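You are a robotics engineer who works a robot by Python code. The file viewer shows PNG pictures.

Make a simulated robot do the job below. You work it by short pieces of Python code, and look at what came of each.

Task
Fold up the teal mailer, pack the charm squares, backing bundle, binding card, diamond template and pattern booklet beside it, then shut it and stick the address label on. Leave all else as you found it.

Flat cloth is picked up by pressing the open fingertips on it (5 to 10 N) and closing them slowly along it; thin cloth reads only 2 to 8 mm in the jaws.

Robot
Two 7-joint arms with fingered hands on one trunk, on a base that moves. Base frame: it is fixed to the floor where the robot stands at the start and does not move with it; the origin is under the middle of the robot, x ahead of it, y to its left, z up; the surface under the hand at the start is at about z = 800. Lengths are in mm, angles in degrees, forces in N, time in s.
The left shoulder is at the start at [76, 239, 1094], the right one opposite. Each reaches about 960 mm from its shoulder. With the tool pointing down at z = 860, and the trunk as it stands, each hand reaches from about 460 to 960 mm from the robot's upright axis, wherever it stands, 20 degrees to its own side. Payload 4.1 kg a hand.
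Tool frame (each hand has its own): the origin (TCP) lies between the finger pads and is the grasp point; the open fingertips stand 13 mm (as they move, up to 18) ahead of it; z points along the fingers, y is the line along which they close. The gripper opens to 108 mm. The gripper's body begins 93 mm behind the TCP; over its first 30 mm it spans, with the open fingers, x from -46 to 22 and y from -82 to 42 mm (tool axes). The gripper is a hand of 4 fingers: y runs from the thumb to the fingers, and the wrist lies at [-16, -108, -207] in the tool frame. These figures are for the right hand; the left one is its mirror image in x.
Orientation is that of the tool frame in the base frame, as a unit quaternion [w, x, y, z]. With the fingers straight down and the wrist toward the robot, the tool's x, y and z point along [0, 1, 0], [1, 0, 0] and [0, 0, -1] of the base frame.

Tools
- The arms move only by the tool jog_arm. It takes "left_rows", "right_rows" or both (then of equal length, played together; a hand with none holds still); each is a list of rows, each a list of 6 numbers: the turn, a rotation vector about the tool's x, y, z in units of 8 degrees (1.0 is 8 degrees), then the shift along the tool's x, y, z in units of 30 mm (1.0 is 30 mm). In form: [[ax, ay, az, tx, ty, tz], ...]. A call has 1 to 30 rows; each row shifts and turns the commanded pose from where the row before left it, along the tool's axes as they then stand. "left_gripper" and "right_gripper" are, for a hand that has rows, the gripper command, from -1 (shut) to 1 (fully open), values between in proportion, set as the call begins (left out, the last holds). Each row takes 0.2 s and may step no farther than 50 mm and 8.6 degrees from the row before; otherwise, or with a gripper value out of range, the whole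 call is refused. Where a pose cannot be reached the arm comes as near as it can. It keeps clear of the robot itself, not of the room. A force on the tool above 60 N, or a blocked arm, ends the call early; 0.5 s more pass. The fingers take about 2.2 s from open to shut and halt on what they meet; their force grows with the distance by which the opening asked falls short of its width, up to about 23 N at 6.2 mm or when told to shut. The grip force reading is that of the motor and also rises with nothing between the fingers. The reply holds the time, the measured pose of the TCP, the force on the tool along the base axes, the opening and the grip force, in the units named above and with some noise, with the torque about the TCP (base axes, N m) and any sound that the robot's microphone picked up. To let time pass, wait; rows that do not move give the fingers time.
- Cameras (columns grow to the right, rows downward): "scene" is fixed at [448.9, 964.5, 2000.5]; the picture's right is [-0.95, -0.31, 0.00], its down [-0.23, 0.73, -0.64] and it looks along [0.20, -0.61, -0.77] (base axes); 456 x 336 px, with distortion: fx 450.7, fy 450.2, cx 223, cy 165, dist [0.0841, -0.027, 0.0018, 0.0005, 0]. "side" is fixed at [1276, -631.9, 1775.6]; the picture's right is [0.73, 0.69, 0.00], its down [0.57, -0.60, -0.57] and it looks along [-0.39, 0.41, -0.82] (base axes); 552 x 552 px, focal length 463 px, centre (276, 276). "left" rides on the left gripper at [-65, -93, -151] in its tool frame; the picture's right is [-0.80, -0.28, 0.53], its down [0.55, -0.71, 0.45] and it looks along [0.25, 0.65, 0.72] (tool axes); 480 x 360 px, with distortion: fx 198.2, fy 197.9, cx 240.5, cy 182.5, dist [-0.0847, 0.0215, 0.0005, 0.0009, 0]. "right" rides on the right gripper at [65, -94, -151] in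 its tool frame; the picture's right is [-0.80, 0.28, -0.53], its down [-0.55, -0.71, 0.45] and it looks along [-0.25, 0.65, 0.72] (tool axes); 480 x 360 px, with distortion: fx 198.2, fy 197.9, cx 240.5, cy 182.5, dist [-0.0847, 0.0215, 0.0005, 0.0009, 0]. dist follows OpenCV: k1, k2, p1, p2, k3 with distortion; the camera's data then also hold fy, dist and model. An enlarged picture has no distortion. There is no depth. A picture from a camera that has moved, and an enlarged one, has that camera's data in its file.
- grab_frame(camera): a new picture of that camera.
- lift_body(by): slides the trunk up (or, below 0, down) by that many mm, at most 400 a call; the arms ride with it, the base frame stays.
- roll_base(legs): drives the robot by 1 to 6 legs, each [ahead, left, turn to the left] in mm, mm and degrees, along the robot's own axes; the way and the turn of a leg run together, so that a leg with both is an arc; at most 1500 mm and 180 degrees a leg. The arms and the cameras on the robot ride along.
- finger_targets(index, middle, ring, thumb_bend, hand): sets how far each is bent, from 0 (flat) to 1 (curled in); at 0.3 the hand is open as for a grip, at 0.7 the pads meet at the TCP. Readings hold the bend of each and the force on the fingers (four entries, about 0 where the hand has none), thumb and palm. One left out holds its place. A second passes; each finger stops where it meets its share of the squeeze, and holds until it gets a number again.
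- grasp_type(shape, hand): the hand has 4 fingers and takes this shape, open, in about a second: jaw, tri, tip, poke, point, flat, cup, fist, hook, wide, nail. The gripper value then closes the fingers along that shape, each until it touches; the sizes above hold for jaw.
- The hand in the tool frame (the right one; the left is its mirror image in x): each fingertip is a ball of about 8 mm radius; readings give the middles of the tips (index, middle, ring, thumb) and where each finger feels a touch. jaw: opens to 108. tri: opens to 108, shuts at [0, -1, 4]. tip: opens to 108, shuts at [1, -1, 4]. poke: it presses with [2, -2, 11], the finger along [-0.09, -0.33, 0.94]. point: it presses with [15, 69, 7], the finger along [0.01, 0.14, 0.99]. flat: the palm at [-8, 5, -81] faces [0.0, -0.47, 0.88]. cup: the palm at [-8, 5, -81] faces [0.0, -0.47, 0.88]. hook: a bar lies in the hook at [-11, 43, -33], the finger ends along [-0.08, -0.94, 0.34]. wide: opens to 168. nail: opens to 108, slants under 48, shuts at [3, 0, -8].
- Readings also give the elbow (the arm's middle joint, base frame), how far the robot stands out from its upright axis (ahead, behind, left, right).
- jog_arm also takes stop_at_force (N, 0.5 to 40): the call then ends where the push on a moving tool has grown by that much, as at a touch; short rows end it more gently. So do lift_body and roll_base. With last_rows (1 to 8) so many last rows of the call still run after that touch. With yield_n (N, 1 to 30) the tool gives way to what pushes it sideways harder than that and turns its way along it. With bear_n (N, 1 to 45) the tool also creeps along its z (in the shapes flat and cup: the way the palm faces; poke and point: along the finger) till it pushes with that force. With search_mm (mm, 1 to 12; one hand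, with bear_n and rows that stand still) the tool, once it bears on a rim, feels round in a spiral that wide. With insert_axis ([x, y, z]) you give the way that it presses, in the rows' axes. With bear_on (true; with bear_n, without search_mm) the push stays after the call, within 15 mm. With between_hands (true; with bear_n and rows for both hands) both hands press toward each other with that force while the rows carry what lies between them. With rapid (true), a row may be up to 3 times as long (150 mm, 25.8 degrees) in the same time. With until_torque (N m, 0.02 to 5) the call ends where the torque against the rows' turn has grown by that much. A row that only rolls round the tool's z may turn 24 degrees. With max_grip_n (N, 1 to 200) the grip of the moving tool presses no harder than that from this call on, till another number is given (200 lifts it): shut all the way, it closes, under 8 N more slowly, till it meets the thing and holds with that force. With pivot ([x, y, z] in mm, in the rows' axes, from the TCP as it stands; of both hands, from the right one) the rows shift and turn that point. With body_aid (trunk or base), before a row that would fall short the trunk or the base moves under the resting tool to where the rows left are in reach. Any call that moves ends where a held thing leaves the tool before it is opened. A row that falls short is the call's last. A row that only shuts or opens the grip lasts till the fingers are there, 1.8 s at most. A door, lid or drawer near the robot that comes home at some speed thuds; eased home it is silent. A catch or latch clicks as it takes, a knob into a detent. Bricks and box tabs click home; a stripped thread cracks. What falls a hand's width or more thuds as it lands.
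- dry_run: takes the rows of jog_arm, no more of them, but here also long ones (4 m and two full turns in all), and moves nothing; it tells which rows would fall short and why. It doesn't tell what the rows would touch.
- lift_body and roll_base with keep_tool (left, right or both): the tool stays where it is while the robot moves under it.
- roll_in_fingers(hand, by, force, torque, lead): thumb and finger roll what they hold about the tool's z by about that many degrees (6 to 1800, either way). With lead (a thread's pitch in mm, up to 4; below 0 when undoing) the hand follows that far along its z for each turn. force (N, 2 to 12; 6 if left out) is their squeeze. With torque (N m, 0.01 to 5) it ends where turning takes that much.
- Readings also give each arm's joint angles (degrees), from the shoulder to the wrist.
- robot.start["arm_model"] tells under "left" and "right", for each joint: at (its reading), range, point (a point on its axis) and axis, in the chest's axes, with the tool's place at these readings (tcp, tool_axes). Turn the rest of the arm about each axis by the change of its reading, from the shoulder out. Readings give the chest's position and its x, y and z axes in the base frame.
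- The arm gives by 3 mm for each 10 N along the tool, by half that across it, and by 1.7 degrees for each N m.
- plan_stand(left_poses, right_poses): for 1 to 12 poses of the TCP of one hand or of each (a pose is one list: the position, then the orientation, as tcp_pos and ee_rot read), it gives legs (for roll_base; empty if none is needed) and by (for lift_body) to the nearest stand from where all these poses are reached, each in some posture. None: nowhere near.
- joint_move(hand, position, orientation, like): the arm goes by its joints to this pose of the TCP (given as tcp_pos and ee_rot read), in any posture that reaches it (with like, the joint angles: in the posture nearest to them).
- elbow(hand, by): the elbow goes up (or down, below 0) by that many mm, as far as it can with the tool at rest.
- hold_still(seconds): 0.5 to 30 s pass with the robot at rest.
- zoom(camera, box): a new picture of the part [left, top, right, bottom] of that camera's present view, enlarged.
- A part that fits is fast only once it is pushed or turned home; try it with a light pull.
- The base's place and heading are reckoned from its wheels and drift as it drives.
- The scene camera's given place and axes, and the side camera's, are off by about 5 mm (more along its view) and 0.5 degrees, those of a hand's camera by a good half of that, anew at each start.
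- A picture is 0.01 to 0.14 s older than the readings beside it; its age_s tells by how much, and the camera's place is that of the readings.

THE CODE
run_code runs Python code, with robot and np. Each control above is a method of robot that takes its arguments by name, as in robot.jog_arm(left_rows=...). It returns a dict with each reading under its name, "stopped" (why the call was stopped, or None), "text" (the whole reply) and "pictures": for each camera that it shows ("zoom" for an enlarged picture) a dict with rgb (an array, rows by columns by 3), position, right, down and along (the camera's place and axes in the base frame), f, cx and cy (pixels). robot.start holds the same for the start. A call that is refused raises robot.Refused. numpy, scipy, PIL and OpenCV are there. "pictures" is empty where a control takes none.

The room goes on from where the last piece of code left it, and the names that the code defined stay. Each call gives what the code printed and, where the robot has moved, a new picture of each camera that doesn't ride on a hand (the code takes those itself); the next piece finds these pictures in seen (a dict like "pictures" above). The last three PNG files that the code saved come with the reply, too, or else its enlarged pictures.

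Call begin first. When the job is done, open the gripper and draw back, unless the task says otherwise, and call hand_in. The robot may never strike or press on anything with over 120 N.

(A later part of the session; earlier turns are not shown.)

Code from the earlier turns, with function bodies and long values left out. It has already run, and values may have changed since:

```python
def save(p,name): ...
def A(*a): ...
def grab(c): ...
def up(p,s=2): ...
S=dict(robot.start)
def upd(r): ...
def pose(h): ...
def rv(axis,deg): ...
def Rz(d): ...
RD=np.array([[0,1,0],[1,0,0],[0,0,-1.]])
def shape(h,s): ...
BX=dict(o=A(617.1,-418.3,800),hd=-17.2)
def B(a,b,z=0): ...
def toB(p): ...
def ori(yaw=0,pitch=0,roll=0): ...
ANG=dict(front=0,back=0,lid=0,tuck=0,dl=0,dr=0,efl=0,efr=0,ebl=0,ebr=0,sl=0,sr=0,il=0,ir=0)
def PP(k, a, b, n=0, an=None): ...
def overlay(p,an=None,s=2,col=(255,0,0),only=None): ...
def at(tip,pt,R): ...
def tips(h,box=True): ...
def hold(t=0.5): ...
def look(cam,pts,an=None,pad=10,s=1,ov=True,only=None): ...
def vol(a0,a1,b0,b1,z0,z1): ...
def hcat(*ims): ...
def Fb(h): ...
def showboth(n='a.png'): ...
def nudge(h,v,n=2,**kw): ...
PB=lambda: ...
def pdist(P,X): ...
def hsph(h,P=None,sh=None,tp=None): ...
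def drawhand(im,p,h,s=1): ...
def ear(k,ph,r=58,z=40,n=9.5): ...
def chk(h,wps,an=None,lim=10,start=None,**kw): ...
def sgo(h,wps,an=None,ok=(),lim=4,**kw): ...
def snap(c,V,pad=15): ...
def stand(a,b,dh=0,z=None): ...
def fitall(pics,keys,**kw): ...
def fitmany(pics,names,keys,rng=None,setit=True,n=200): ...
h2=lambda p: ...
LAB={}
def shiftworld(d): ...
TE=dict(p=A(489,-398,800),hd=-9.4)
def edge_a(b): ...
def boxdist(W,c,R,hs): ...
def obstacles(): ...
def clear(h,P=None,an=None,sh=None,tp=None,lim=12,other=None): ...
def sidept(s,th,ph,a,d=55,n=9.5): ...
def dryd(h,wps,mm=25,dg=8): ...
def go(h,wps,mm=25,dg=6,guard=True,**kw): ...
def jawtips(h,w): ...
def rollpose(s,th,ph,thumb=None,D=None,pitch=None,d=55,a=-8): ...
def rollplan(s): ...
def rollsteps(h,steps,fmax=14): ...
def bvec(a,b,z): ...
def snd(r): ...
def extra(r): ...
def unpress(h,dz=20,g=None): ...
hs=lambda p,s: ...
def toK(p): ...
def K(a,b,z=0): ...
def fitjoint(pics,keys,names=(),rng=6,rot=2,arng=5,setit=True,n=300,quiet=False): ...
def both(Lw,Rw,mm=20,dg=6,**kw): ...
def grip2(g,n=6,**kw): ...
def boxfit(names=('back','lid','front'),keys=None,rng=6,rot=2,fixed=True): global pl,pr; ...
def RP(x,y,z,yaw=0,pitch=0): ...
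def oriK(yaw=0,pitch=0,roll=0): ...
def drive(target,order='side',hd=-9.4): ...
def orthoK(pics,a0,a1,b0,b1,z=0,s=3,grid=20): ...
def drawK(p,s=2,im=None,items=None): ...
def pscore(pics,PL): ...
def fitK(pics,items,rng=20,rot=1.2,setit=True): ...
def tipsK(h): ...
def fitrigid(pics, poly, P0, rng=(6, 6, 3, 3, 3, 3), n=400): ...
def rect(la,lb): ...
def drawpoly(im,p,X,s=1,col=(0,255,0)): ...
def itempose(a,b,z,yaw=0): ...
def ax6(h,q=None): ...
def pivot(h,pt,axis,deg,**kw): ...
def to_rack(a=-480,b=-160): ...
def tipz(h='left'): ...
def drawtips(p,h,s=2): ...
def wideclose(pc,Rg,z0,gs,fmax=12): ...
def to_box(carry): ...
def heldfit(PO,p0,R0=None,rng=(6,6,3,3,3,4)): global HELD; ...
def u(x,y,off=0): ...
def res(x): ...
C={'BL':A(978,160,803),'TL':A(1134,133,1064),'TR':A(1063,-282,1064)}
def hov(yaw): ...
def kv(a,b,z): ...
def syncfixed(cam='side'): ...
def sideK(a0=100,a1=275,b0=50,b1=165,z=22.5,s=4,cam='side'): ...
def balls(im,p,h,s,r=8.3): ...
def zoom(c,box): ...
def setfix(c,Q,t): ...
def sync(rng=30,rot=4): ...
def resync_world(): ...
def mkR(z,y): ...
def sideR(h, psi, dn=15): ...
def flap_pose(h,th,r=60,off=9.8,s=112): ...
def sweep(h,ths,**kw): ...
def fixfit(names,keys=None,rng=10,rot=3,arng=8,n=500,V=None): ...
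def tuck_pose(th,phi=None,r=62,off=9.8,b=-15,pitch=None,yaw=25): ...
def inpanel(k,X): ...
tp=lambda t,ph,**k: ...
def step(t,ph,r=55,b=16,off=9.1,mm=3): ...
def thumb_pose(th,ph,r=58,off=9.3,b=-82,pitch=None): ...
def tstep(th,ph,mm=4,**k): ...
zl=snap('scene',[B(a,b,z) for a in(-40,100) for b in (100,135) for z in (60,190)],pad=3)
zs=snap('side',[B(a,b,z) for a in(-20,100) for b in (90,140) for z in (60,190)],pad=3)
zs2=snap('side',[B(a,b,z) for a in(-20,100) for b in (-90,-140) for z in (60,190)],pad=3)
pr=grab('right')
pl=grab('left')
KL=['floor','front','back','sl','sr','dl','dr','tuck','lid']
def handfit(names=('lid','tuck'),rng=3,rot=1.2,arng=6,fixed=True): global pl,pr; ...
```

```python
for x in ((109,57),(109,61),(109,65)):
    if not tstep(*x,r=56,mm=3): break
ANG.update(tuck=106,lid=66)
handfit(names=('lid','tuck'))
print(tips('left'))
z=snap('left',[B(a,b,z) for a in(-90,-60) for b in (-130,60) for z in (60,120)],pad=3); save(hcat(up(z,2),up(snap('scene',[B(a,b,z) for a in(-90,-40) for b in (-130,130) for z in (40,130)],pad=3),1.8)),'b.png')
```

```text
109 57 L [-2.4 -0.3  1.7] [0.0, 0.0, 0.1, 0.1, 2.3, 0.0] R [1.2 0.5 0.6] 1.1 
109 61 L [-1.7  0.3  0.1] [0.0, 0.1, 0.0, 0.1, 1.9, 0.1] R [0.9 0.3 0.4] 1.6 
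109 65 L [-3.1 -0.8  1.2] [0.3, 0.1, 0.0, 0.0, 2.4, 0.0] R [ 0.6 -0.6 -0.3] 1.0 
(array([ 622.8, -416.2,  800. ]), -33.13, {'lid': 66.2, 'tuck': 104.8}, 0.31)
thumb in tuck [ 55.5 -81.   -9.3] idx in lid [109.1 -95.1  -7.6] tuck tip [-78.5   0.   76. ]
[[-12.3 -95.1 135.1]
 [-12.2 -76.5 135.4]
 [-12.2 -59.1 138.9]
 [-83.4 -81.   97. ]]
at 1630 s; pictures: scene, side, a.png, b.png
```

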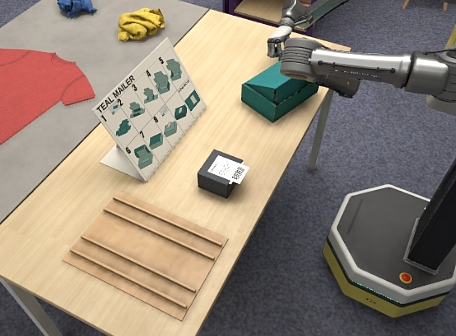

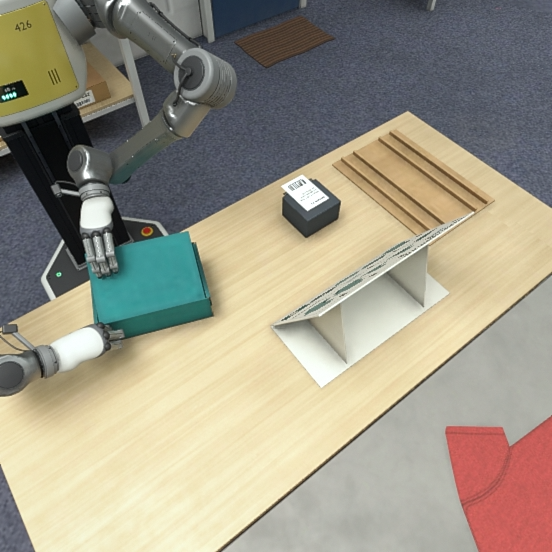

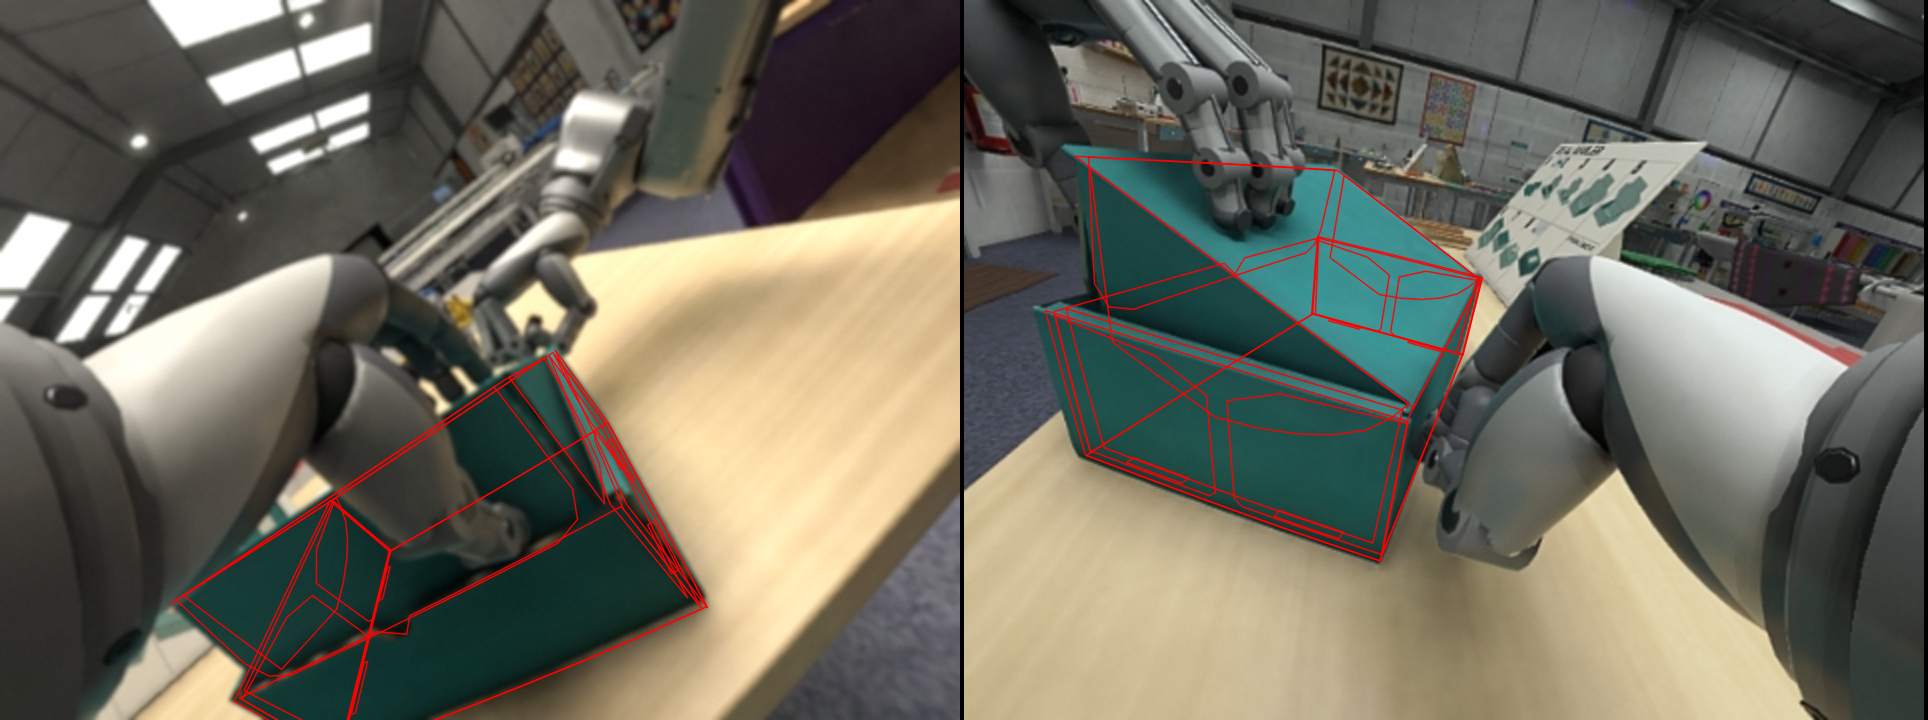

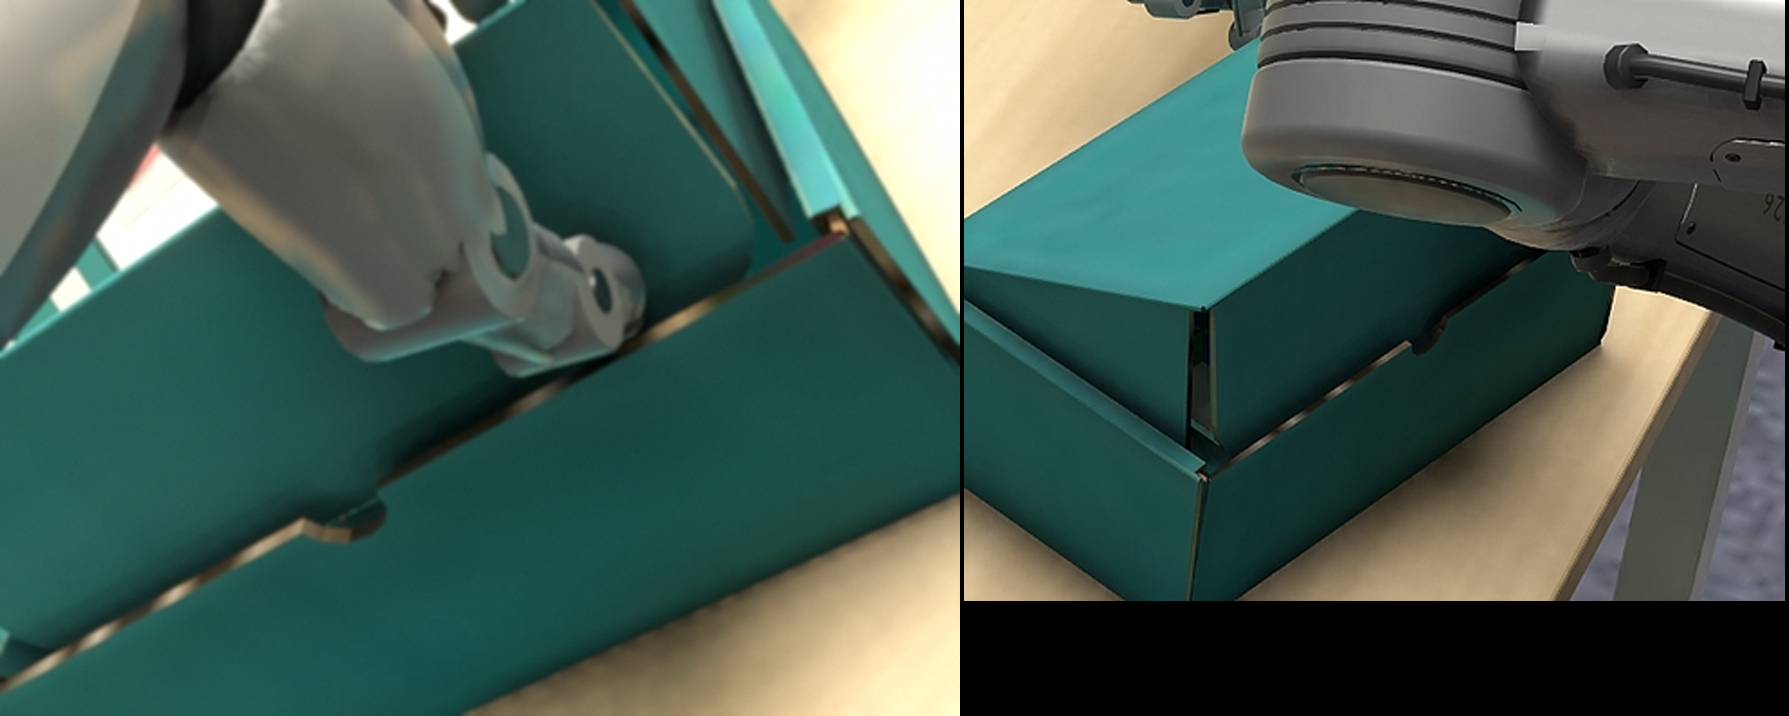

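```python
Tl=np.array(S['left_fingertips']); fL=(Tl[0]+Tl[1])/2
q0=inpanel('lid',toB(pose('left')[0]+pose('left')[1]@fL)); print(q0-A(167.5,0,0))
def lid_pose(ph,pitch,ds=0): return at(fL,B(*PP('lid',q0[0]+ds,q0[1],q0[2],{'lid':ph})),ori(0,pitch))
for ph,pi in ((68.5,25),(71,18),(74,9),(77,2)):
    r=go('left',lid_pose(ph,pi),mm=3,dg=2,guard=False,quiet=True)
    print(ph,'L',Fb('left'),S['left_finger forces'],'R',S['right_finger forces'][0],r['stopped'] or '',extra(r))
    if r['stopped'] or np.linalg.norm(Fb('left'))>12: break
ANG.update(tuck=100,lid=75)
handfit(names=('lid','front'))
```

```text
[109.1 -85.8  -7.7]
68.5 L [0.4 0.1 1.7] [1.7, 1.2, 0.6, 0.0, 2.6, 0.1] R 0.7  []
  !! stopped in row 4 (left hand): the held thing left the tool; the commanded pose is now the measured one []
71 L [ 0.  -0.8 -0.1] [0.0, 0.1, 0.0, 0.0, 0.0, 0.0] R 0.5 stopped in row 4 (left hand): the held thing left the tool; the commanded pose is now the measured one []
(array([ 622.9, -416.6,  800. ]), -33.11, {'lid': 64.6, 'front': 89.9}, 0.33)
thumb in tuck [ 57.9 -82.  -11. ] idx in lid [109.1 -94.1   1.4] tuck tip [-84.9   0.   82.1]
at 1633 s; pictures: scene, side, a.png, b.png
```

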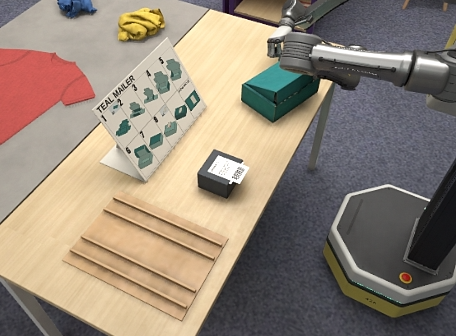

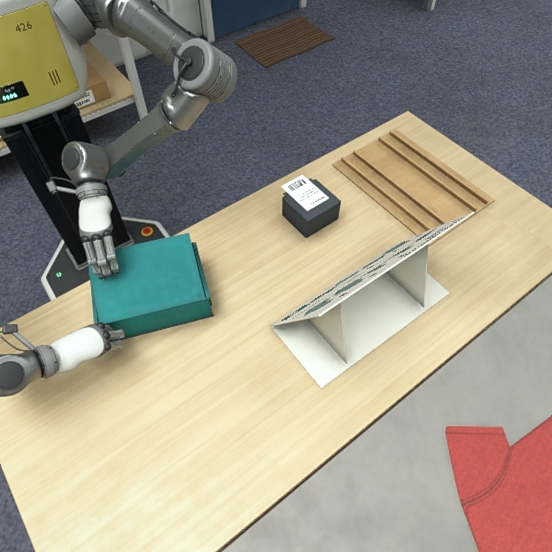

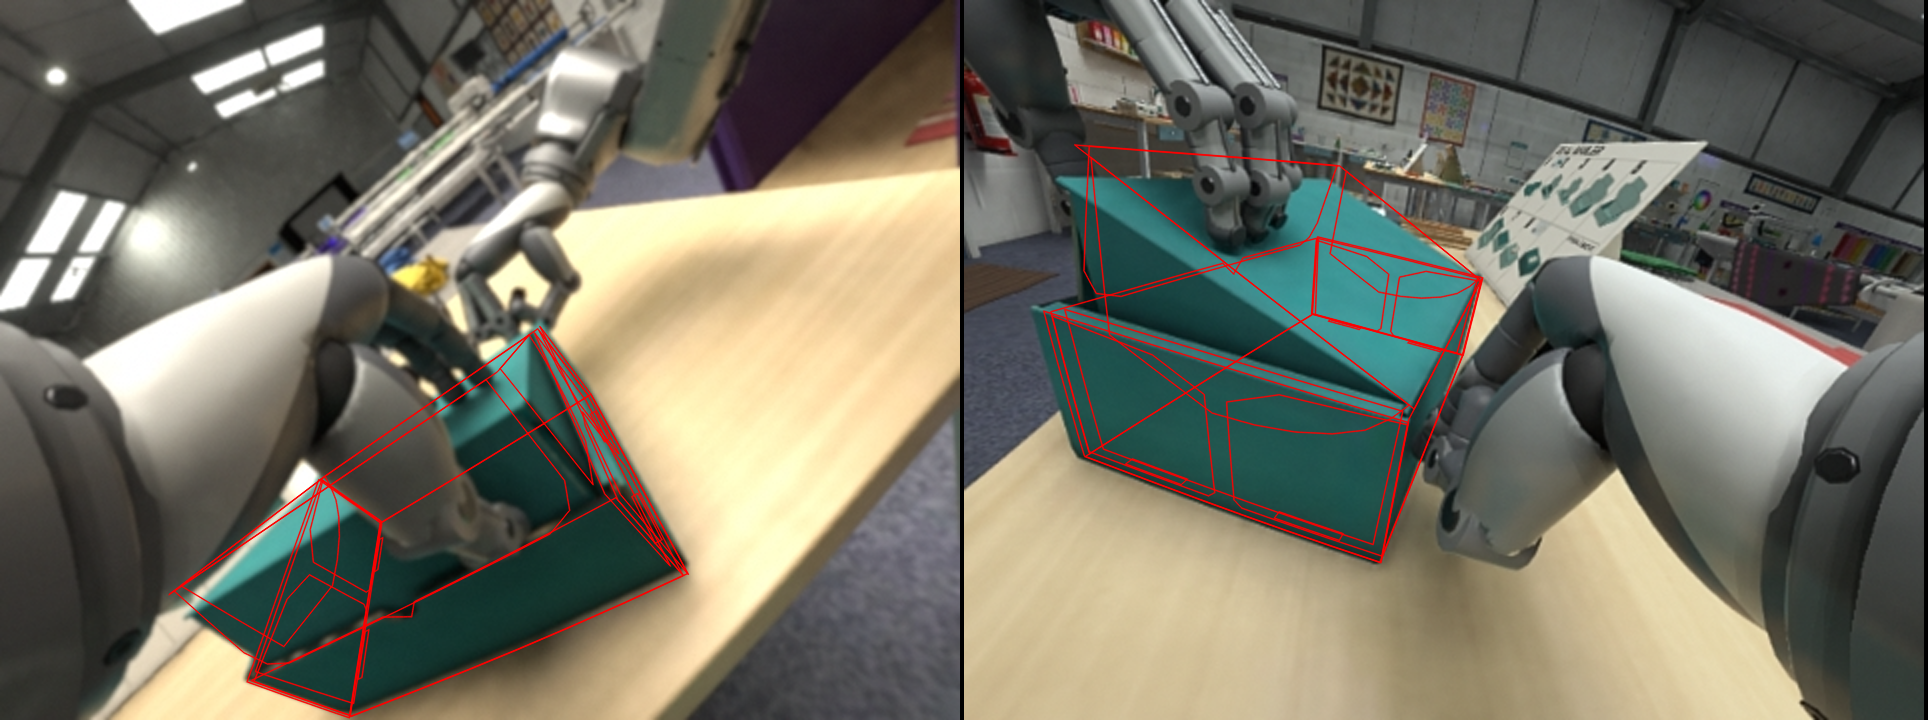

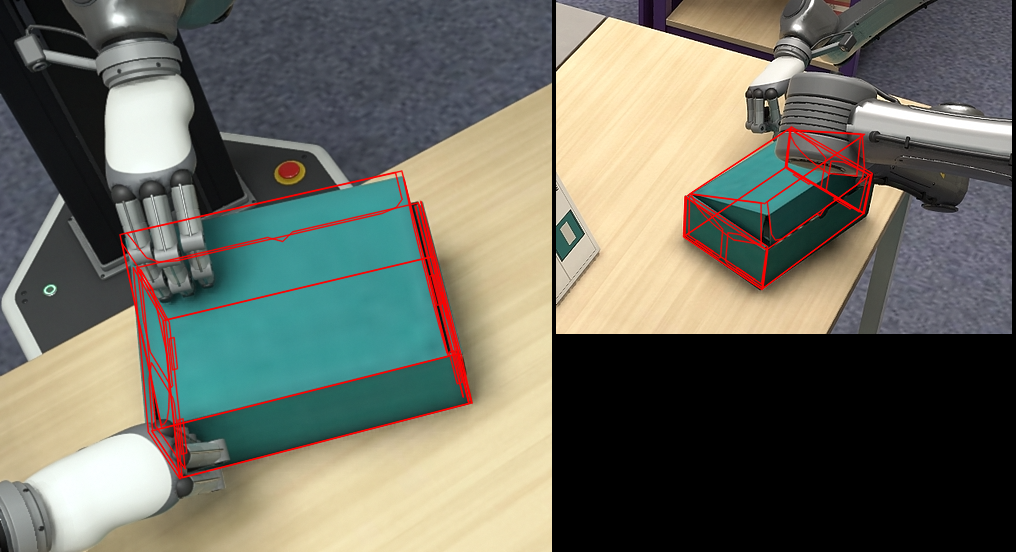

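```python
ANG.update(lid=70,tuck=102)
for ph,pi in ((72,12),(76,4),(80,0),(84,0),(87,0),(89,0),(90.5,0)):
    r=go('left',lid_pose(ph,pi),mm=3,dg=2,guard=False,quiet=True)
    print(ph,'L',Fb('left'),S['left_finger forces'],'R',S['right_finger forces'][0],r['stopped'] or '',extra(r))
    if r['stopped'] or np.linalg.norm(Fb('left'))>12: break
ANG.update(tuck=90,lid=89)
pl=grab('left');pr=grab('right'); save(hcat(up(pl,2),up(pr,2)),'a.png'); print(tips('left'))
```

```text
72 L [ 1.  -0.3  1.9] [0.0, 2.2, 0.0, 0.0, 0.0, 0.0] R 0.4  []
76 L [0.1 0.3 0. ] [0.0, 0.1, 0.0, 0.0, 0.0, 0.0] R 0.2  []
80 L [-0.9  1.3  2.1] [0.1, 1.2, 0.0, 0.0, 0.0, 0.1] R 0.3  []
84 L [0.8 0.1 0.7] [0.0, 1.5, 0.0, 0.0, 0.0, 0.0] R 0.2  []
87 L [-0.6  0.1  0.9] [0.1, 0.7, 0.1, 0.0, 0.0, 0.0] R 0.1  []
89 L [ 0.7 -0.1  0.6] [0.0, 1.1, 0.1, 0.0, 0.1, 0.0] R 0.2  []
90.5 L [-0.4  0.2  1.5] [1.3, 1.7, 0.0, 0.1, 0.0, 0.1] R 0.3  []
[[ -24.4  -96.5   91.6]
 [ -25.4  -77.4   92.1]
 [ -23.9  -60.3   95.2]
 [-104.5  -83.1   91.8]]
at 1645 s; pictures: scene, side, a.png
```

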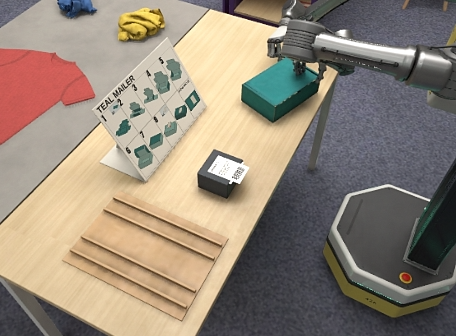

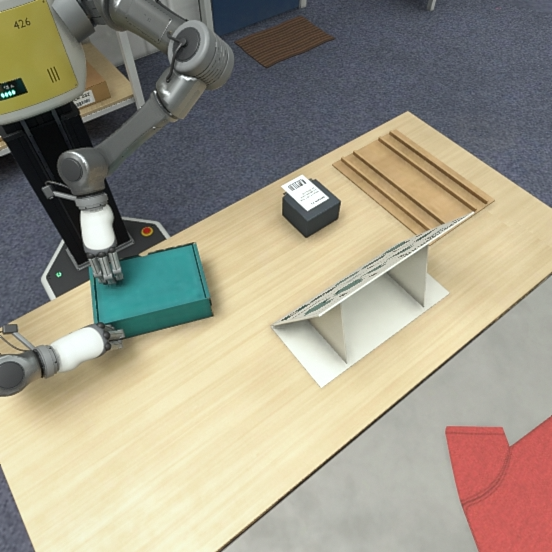

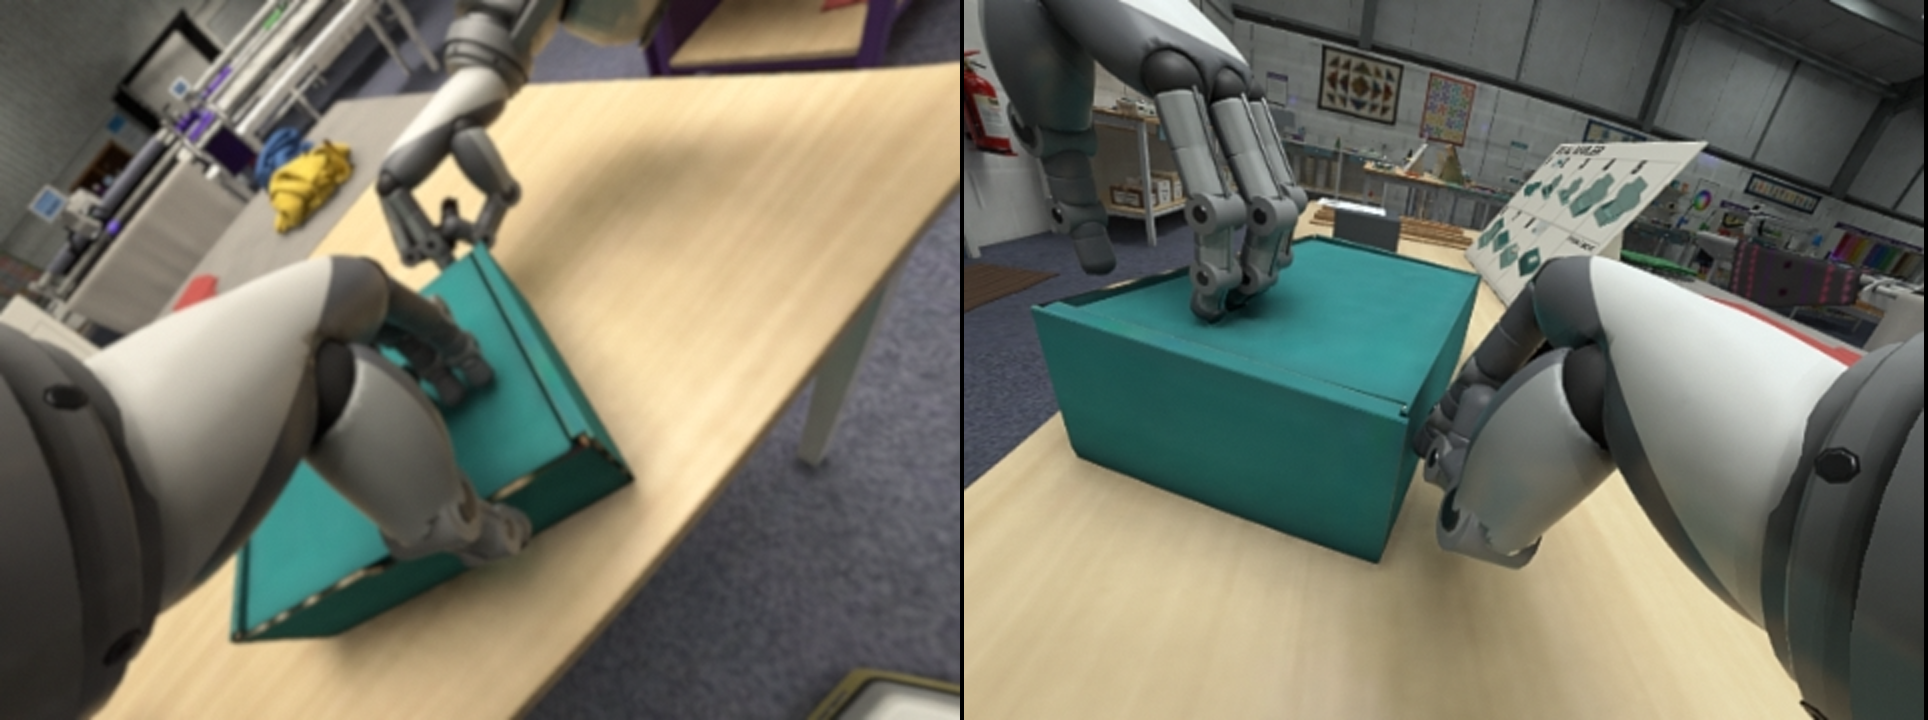

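```python
nudge('left',[0,0,6],4); nudge('left',[0,0,50],5)
p,R=pose('right'); go('right',(p+bvec(14,-5,5),R),mm=5,quiet=True)
VC=vol(-95,95,-135,135,0,100)
pr0=grab('right'); a=look('side',VC,ov=False); hold(10); b=look('side',VC,ov=False)
pl=grab('left');pr=grab('right'); save(hcat(up(pl,2),up(pr,2)),'a.png'); save(hcat(a,b,look('scene',VC,ov=False)),'b.png')
```

```text
at 1660 s; pictures: scene, side, a.png, b.png
```

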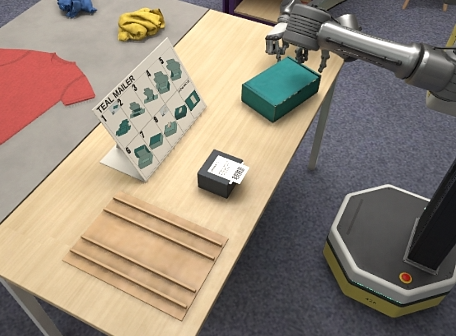

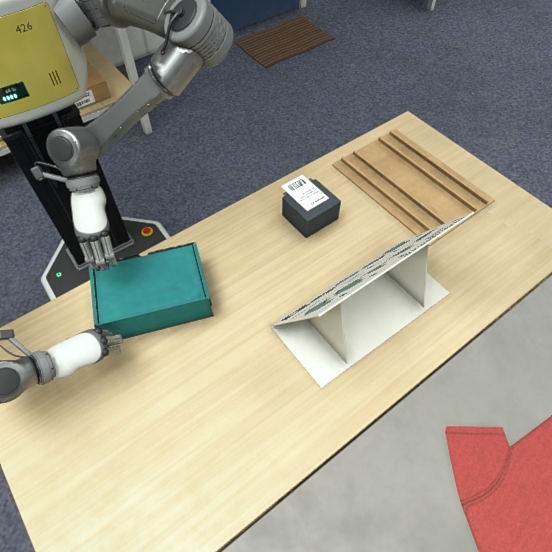

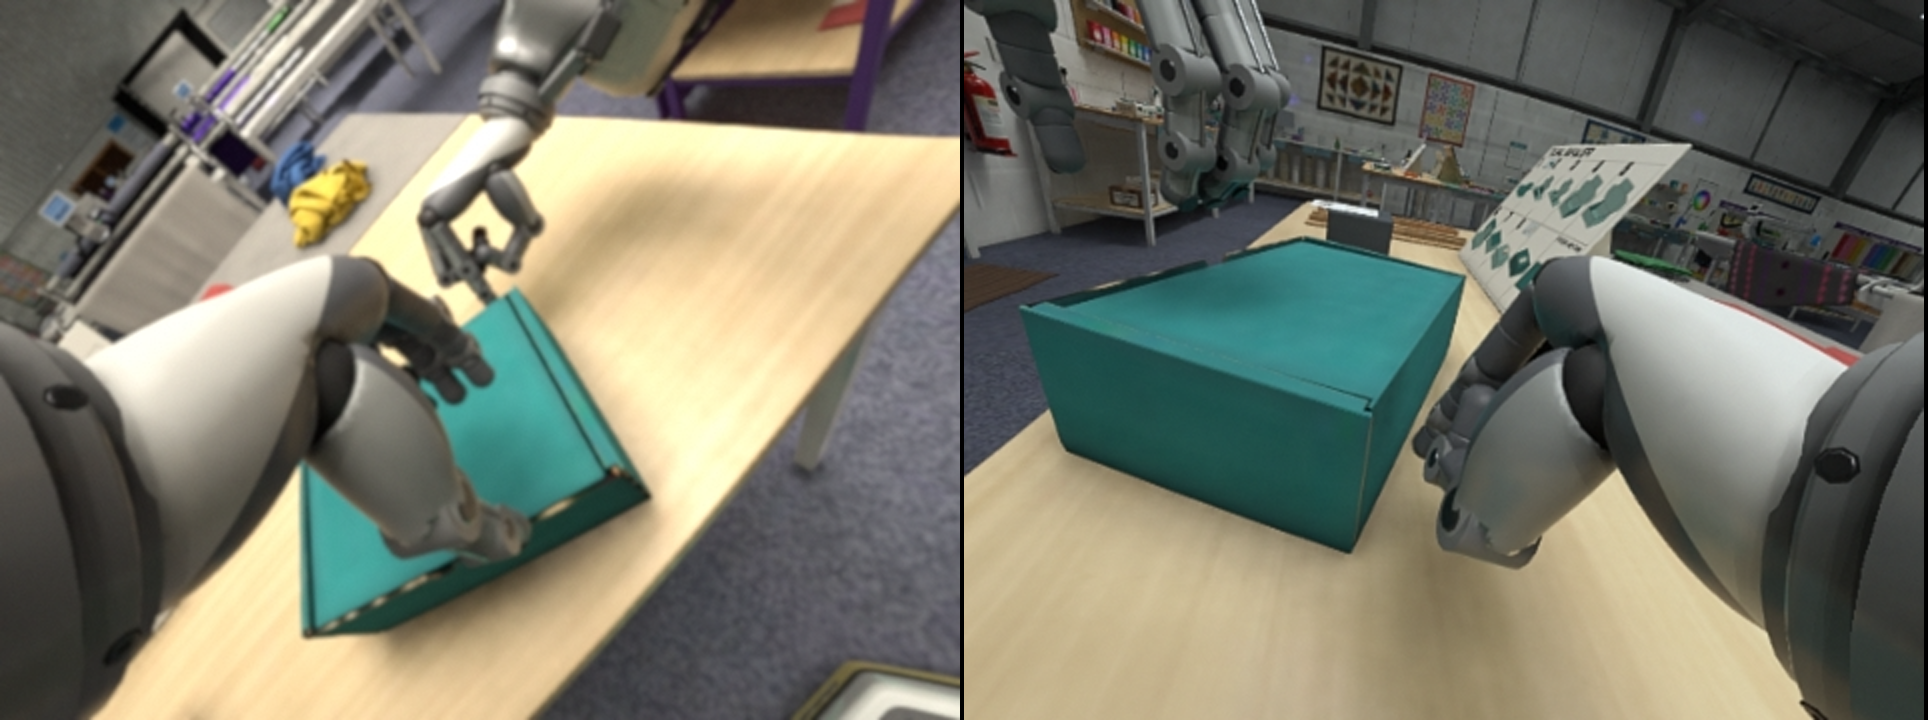

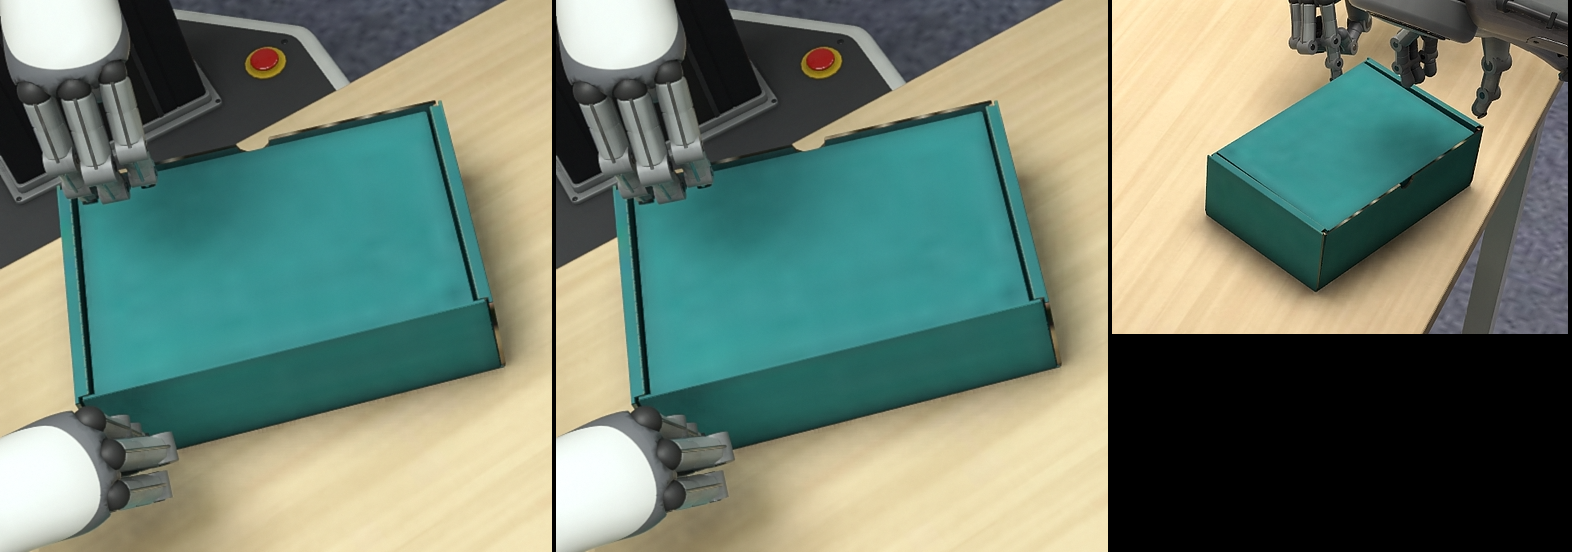

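```python
ANG.update(lid=91.5,tuck=88,dl=91,dr=91,front=90,back=90)
p,R=pose('right')
sgo('right',[(p+bvec(10,-40,90),R),(B(-40,-300,230),ori(70,15))],mm=20,dg=6,quiet=True)
sgo('left',(B(-110,-80,170),ori(10,35)),mm=15,dg=5,quiet=True)
shape('left','poke'); hold(0.5); tipL=A(S['left_fingertips'][0])
Rp=ori(12,45)
LW=[at(tipL,B(-112,-100,110),Rp),at(tipL,B(-104,-100,42),Rp)]
print(chk('left',LW),dryd('left',LW+[at(tipL,B(-40,-92,42),Rp)]))
sgo('left',LW,mm=12,quiet=True)
r=go('left',at(tipL,B(-60,-95,42),Rp),mm=4,stop_at_force=7,quiet=True); print(Fb('left'),S['left_finger forces'])
KC=['floor','front','back','sl','sr','lid']
sv=dict(BX); BX['hd']+=10; BX['o']=BX['o']+bvec(14,0,0)
fixfit([],keys=KC,rng=14,rot=6,n=700,V=vol(-130,130,-170,170,0,100)); print(TE['hd'],tips('left')[0],edge_a(-127),edge_a(127))
```

```text
{} every row is in reach
[0.3 0.2 0. ] [0.0, 0.1, 0.0, 0.0, 0.0, 0.0]
(array([ 642.7, -425.7,  800. ]), -25.81, {}, 0.44)
-13.81072077087152 [-91.4 -87.5  43.4] -155.8390655388775 -209.8102638287012
at 1678 s; pictures: scene, side, a.png
```

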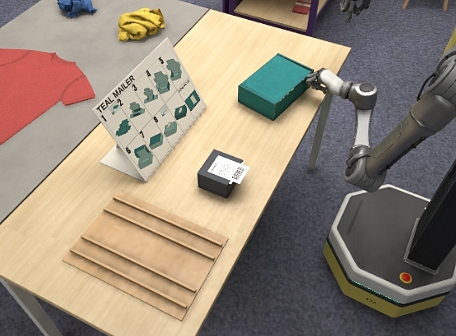

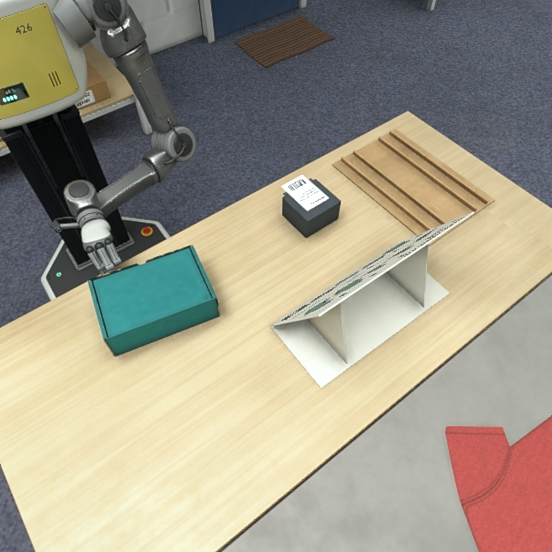

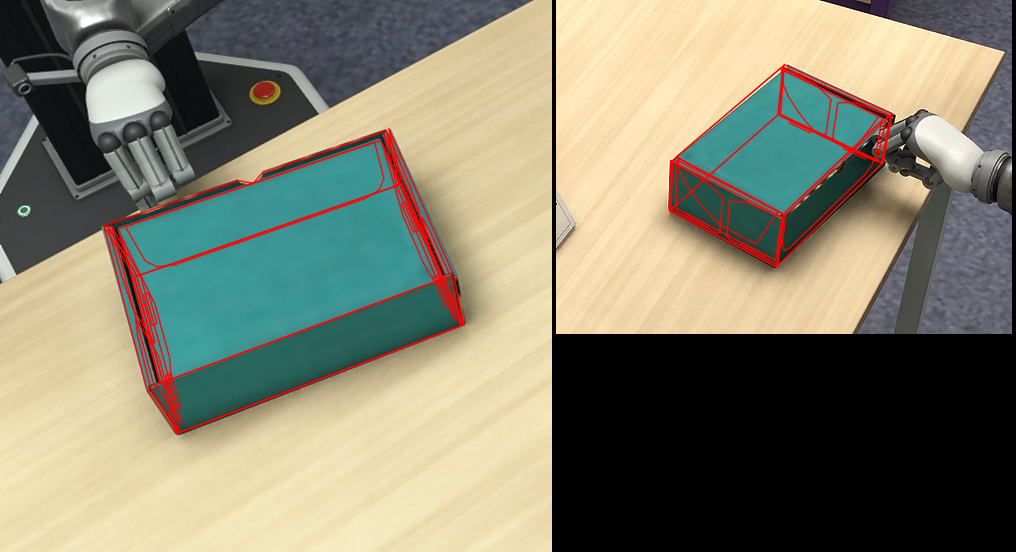

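```python
Rp=pose('left')[1]
go('left',[at(tipL,B(-102,-90,42),Rp),at(tipL,B(-102,-114,42),Rp)],mm=8,quiet=True)
r=go('left',at(tipL,B(-56,-108,42),Rp),mm=4,stop_at_force=7,quiet=True)
p,R=pose('left'); go('left',[(p+bvec(-25,0,0),R),(p+bvec(-45,20,130),R)],mm=15,quiet=True)
BX['hd']+=9; BX['o']=BX['o']+bvec(18,0,0)
fixfit([],keys=KC,rng=12,rot=4,n=700,V=vol(-130,130,-170,170,0,100)); print(TE['hd'],edge_a(-127),edge_a(127))
print({k:v for k,v in LAB.items()})
```

```text
(array([ 665.2, -429.5,  800. ]), -17.96, {}, 0.43)
-13.81072077087152 -192.99504856146137 -211.41171941109604
{'FR': array([656.9,  30.2, 872.8]), 'FL': array([674.8, 103.9, 872.4]), 'BL': array([785.2,  77.5, 871.8]), 'BR': array([768.2,   3.2, 872.7]), 'barL': array([701. , 109.8, 871. ]), 'pBL': array([815.8,  90.4, 870.1]), 'pBR': array([788.4, -22.3, 870.2])}
at 1686 s; pictures: scene, side, a.png
```

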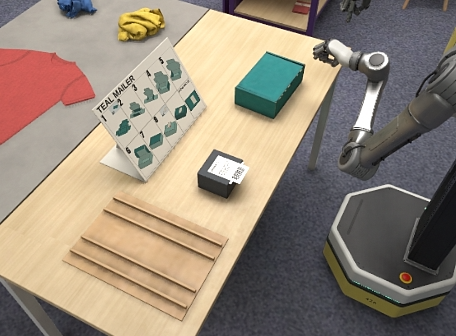

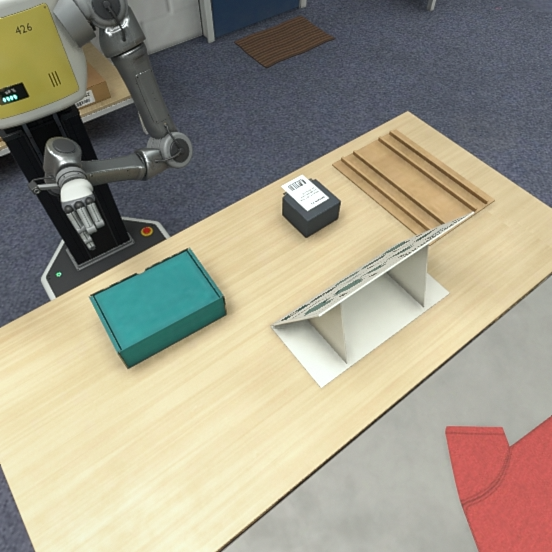

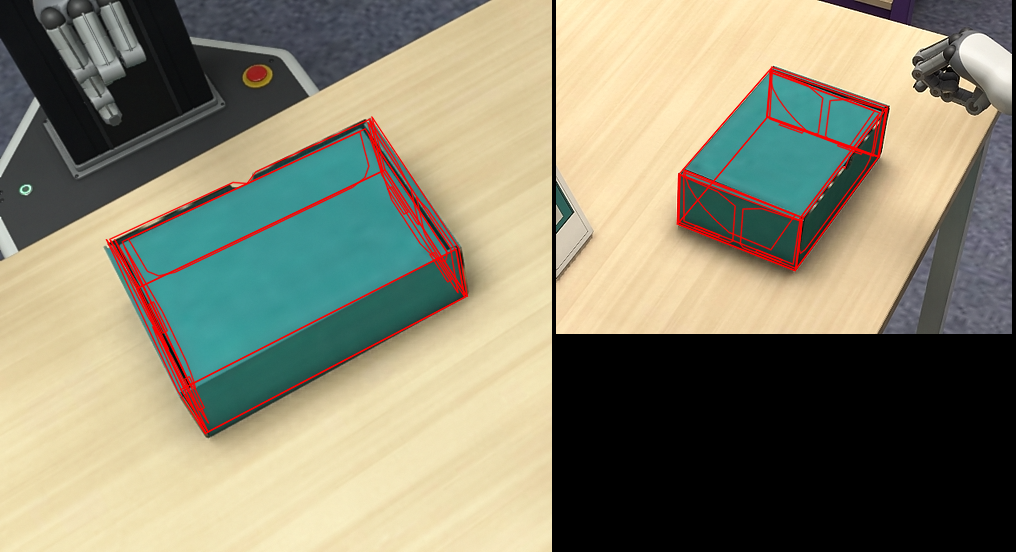

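```python
r=upd(robot.roll_base(legs=[[-40,260,0]])); hold(0.5); print(S['robot x, y, heading'])
LF=dict(o=A(666,67,800),hd=-13.6)
def Lp(a,b,z=0): return LF['o']+Rz(LF['hd'])@A(a,b,z)
def toL(X): return (np.array(X)-LF['o'])@Rz(LF['hd'])
def oriL(yaw=0,pitch=0,roll=0): return Rz(LF['hd']+yaw)@RD@rv([0,1,0],roll)@rv([1,0,0],-pitch)
print(toL(pose('left')[0]),toL(S['chest position']))
vs=[]
VLb=[Lp(a,b,z) for a in(-15,150) for b in(-70,70) for z in(20,80)]
for P in [(Lp(10,90,170),oriL(-20,0)),(Lp(-50,80,110),oriL(-20,35))]:
    print(chk('left',[P]),dryd('left',[P]))
    go('left',P,mm=20,dg=6,quiet=True); hold(0.5); vs.append(snap('left',VLb,pad=8))
    if len(vs)==1: pc_=snap('left',[C['TL']+(C['TR']-C['TL'])*u_+(C['BL']-C['TL'])*v_ for u_ in(0.35,1) for v_ in(0.5,1)],pad=5)
save(hcat(up(vs[0],2),up(vs[1],2)),'a.png')
save(hcat(up(pc_,2),look('side',VLb,ov=False)),'b.png'); save(up(snap('scene',VLb,pad=3),2),'c.png')
```

```text
[43.7, -11.4, -14.3]
[ -61.4 -291.9  175. ] [-582.6 -224.8  432.3]
{} every row is in reach
{} every row is in reach
at 1698 s; pictures: scene, side, a.png, b.png, c.png
```

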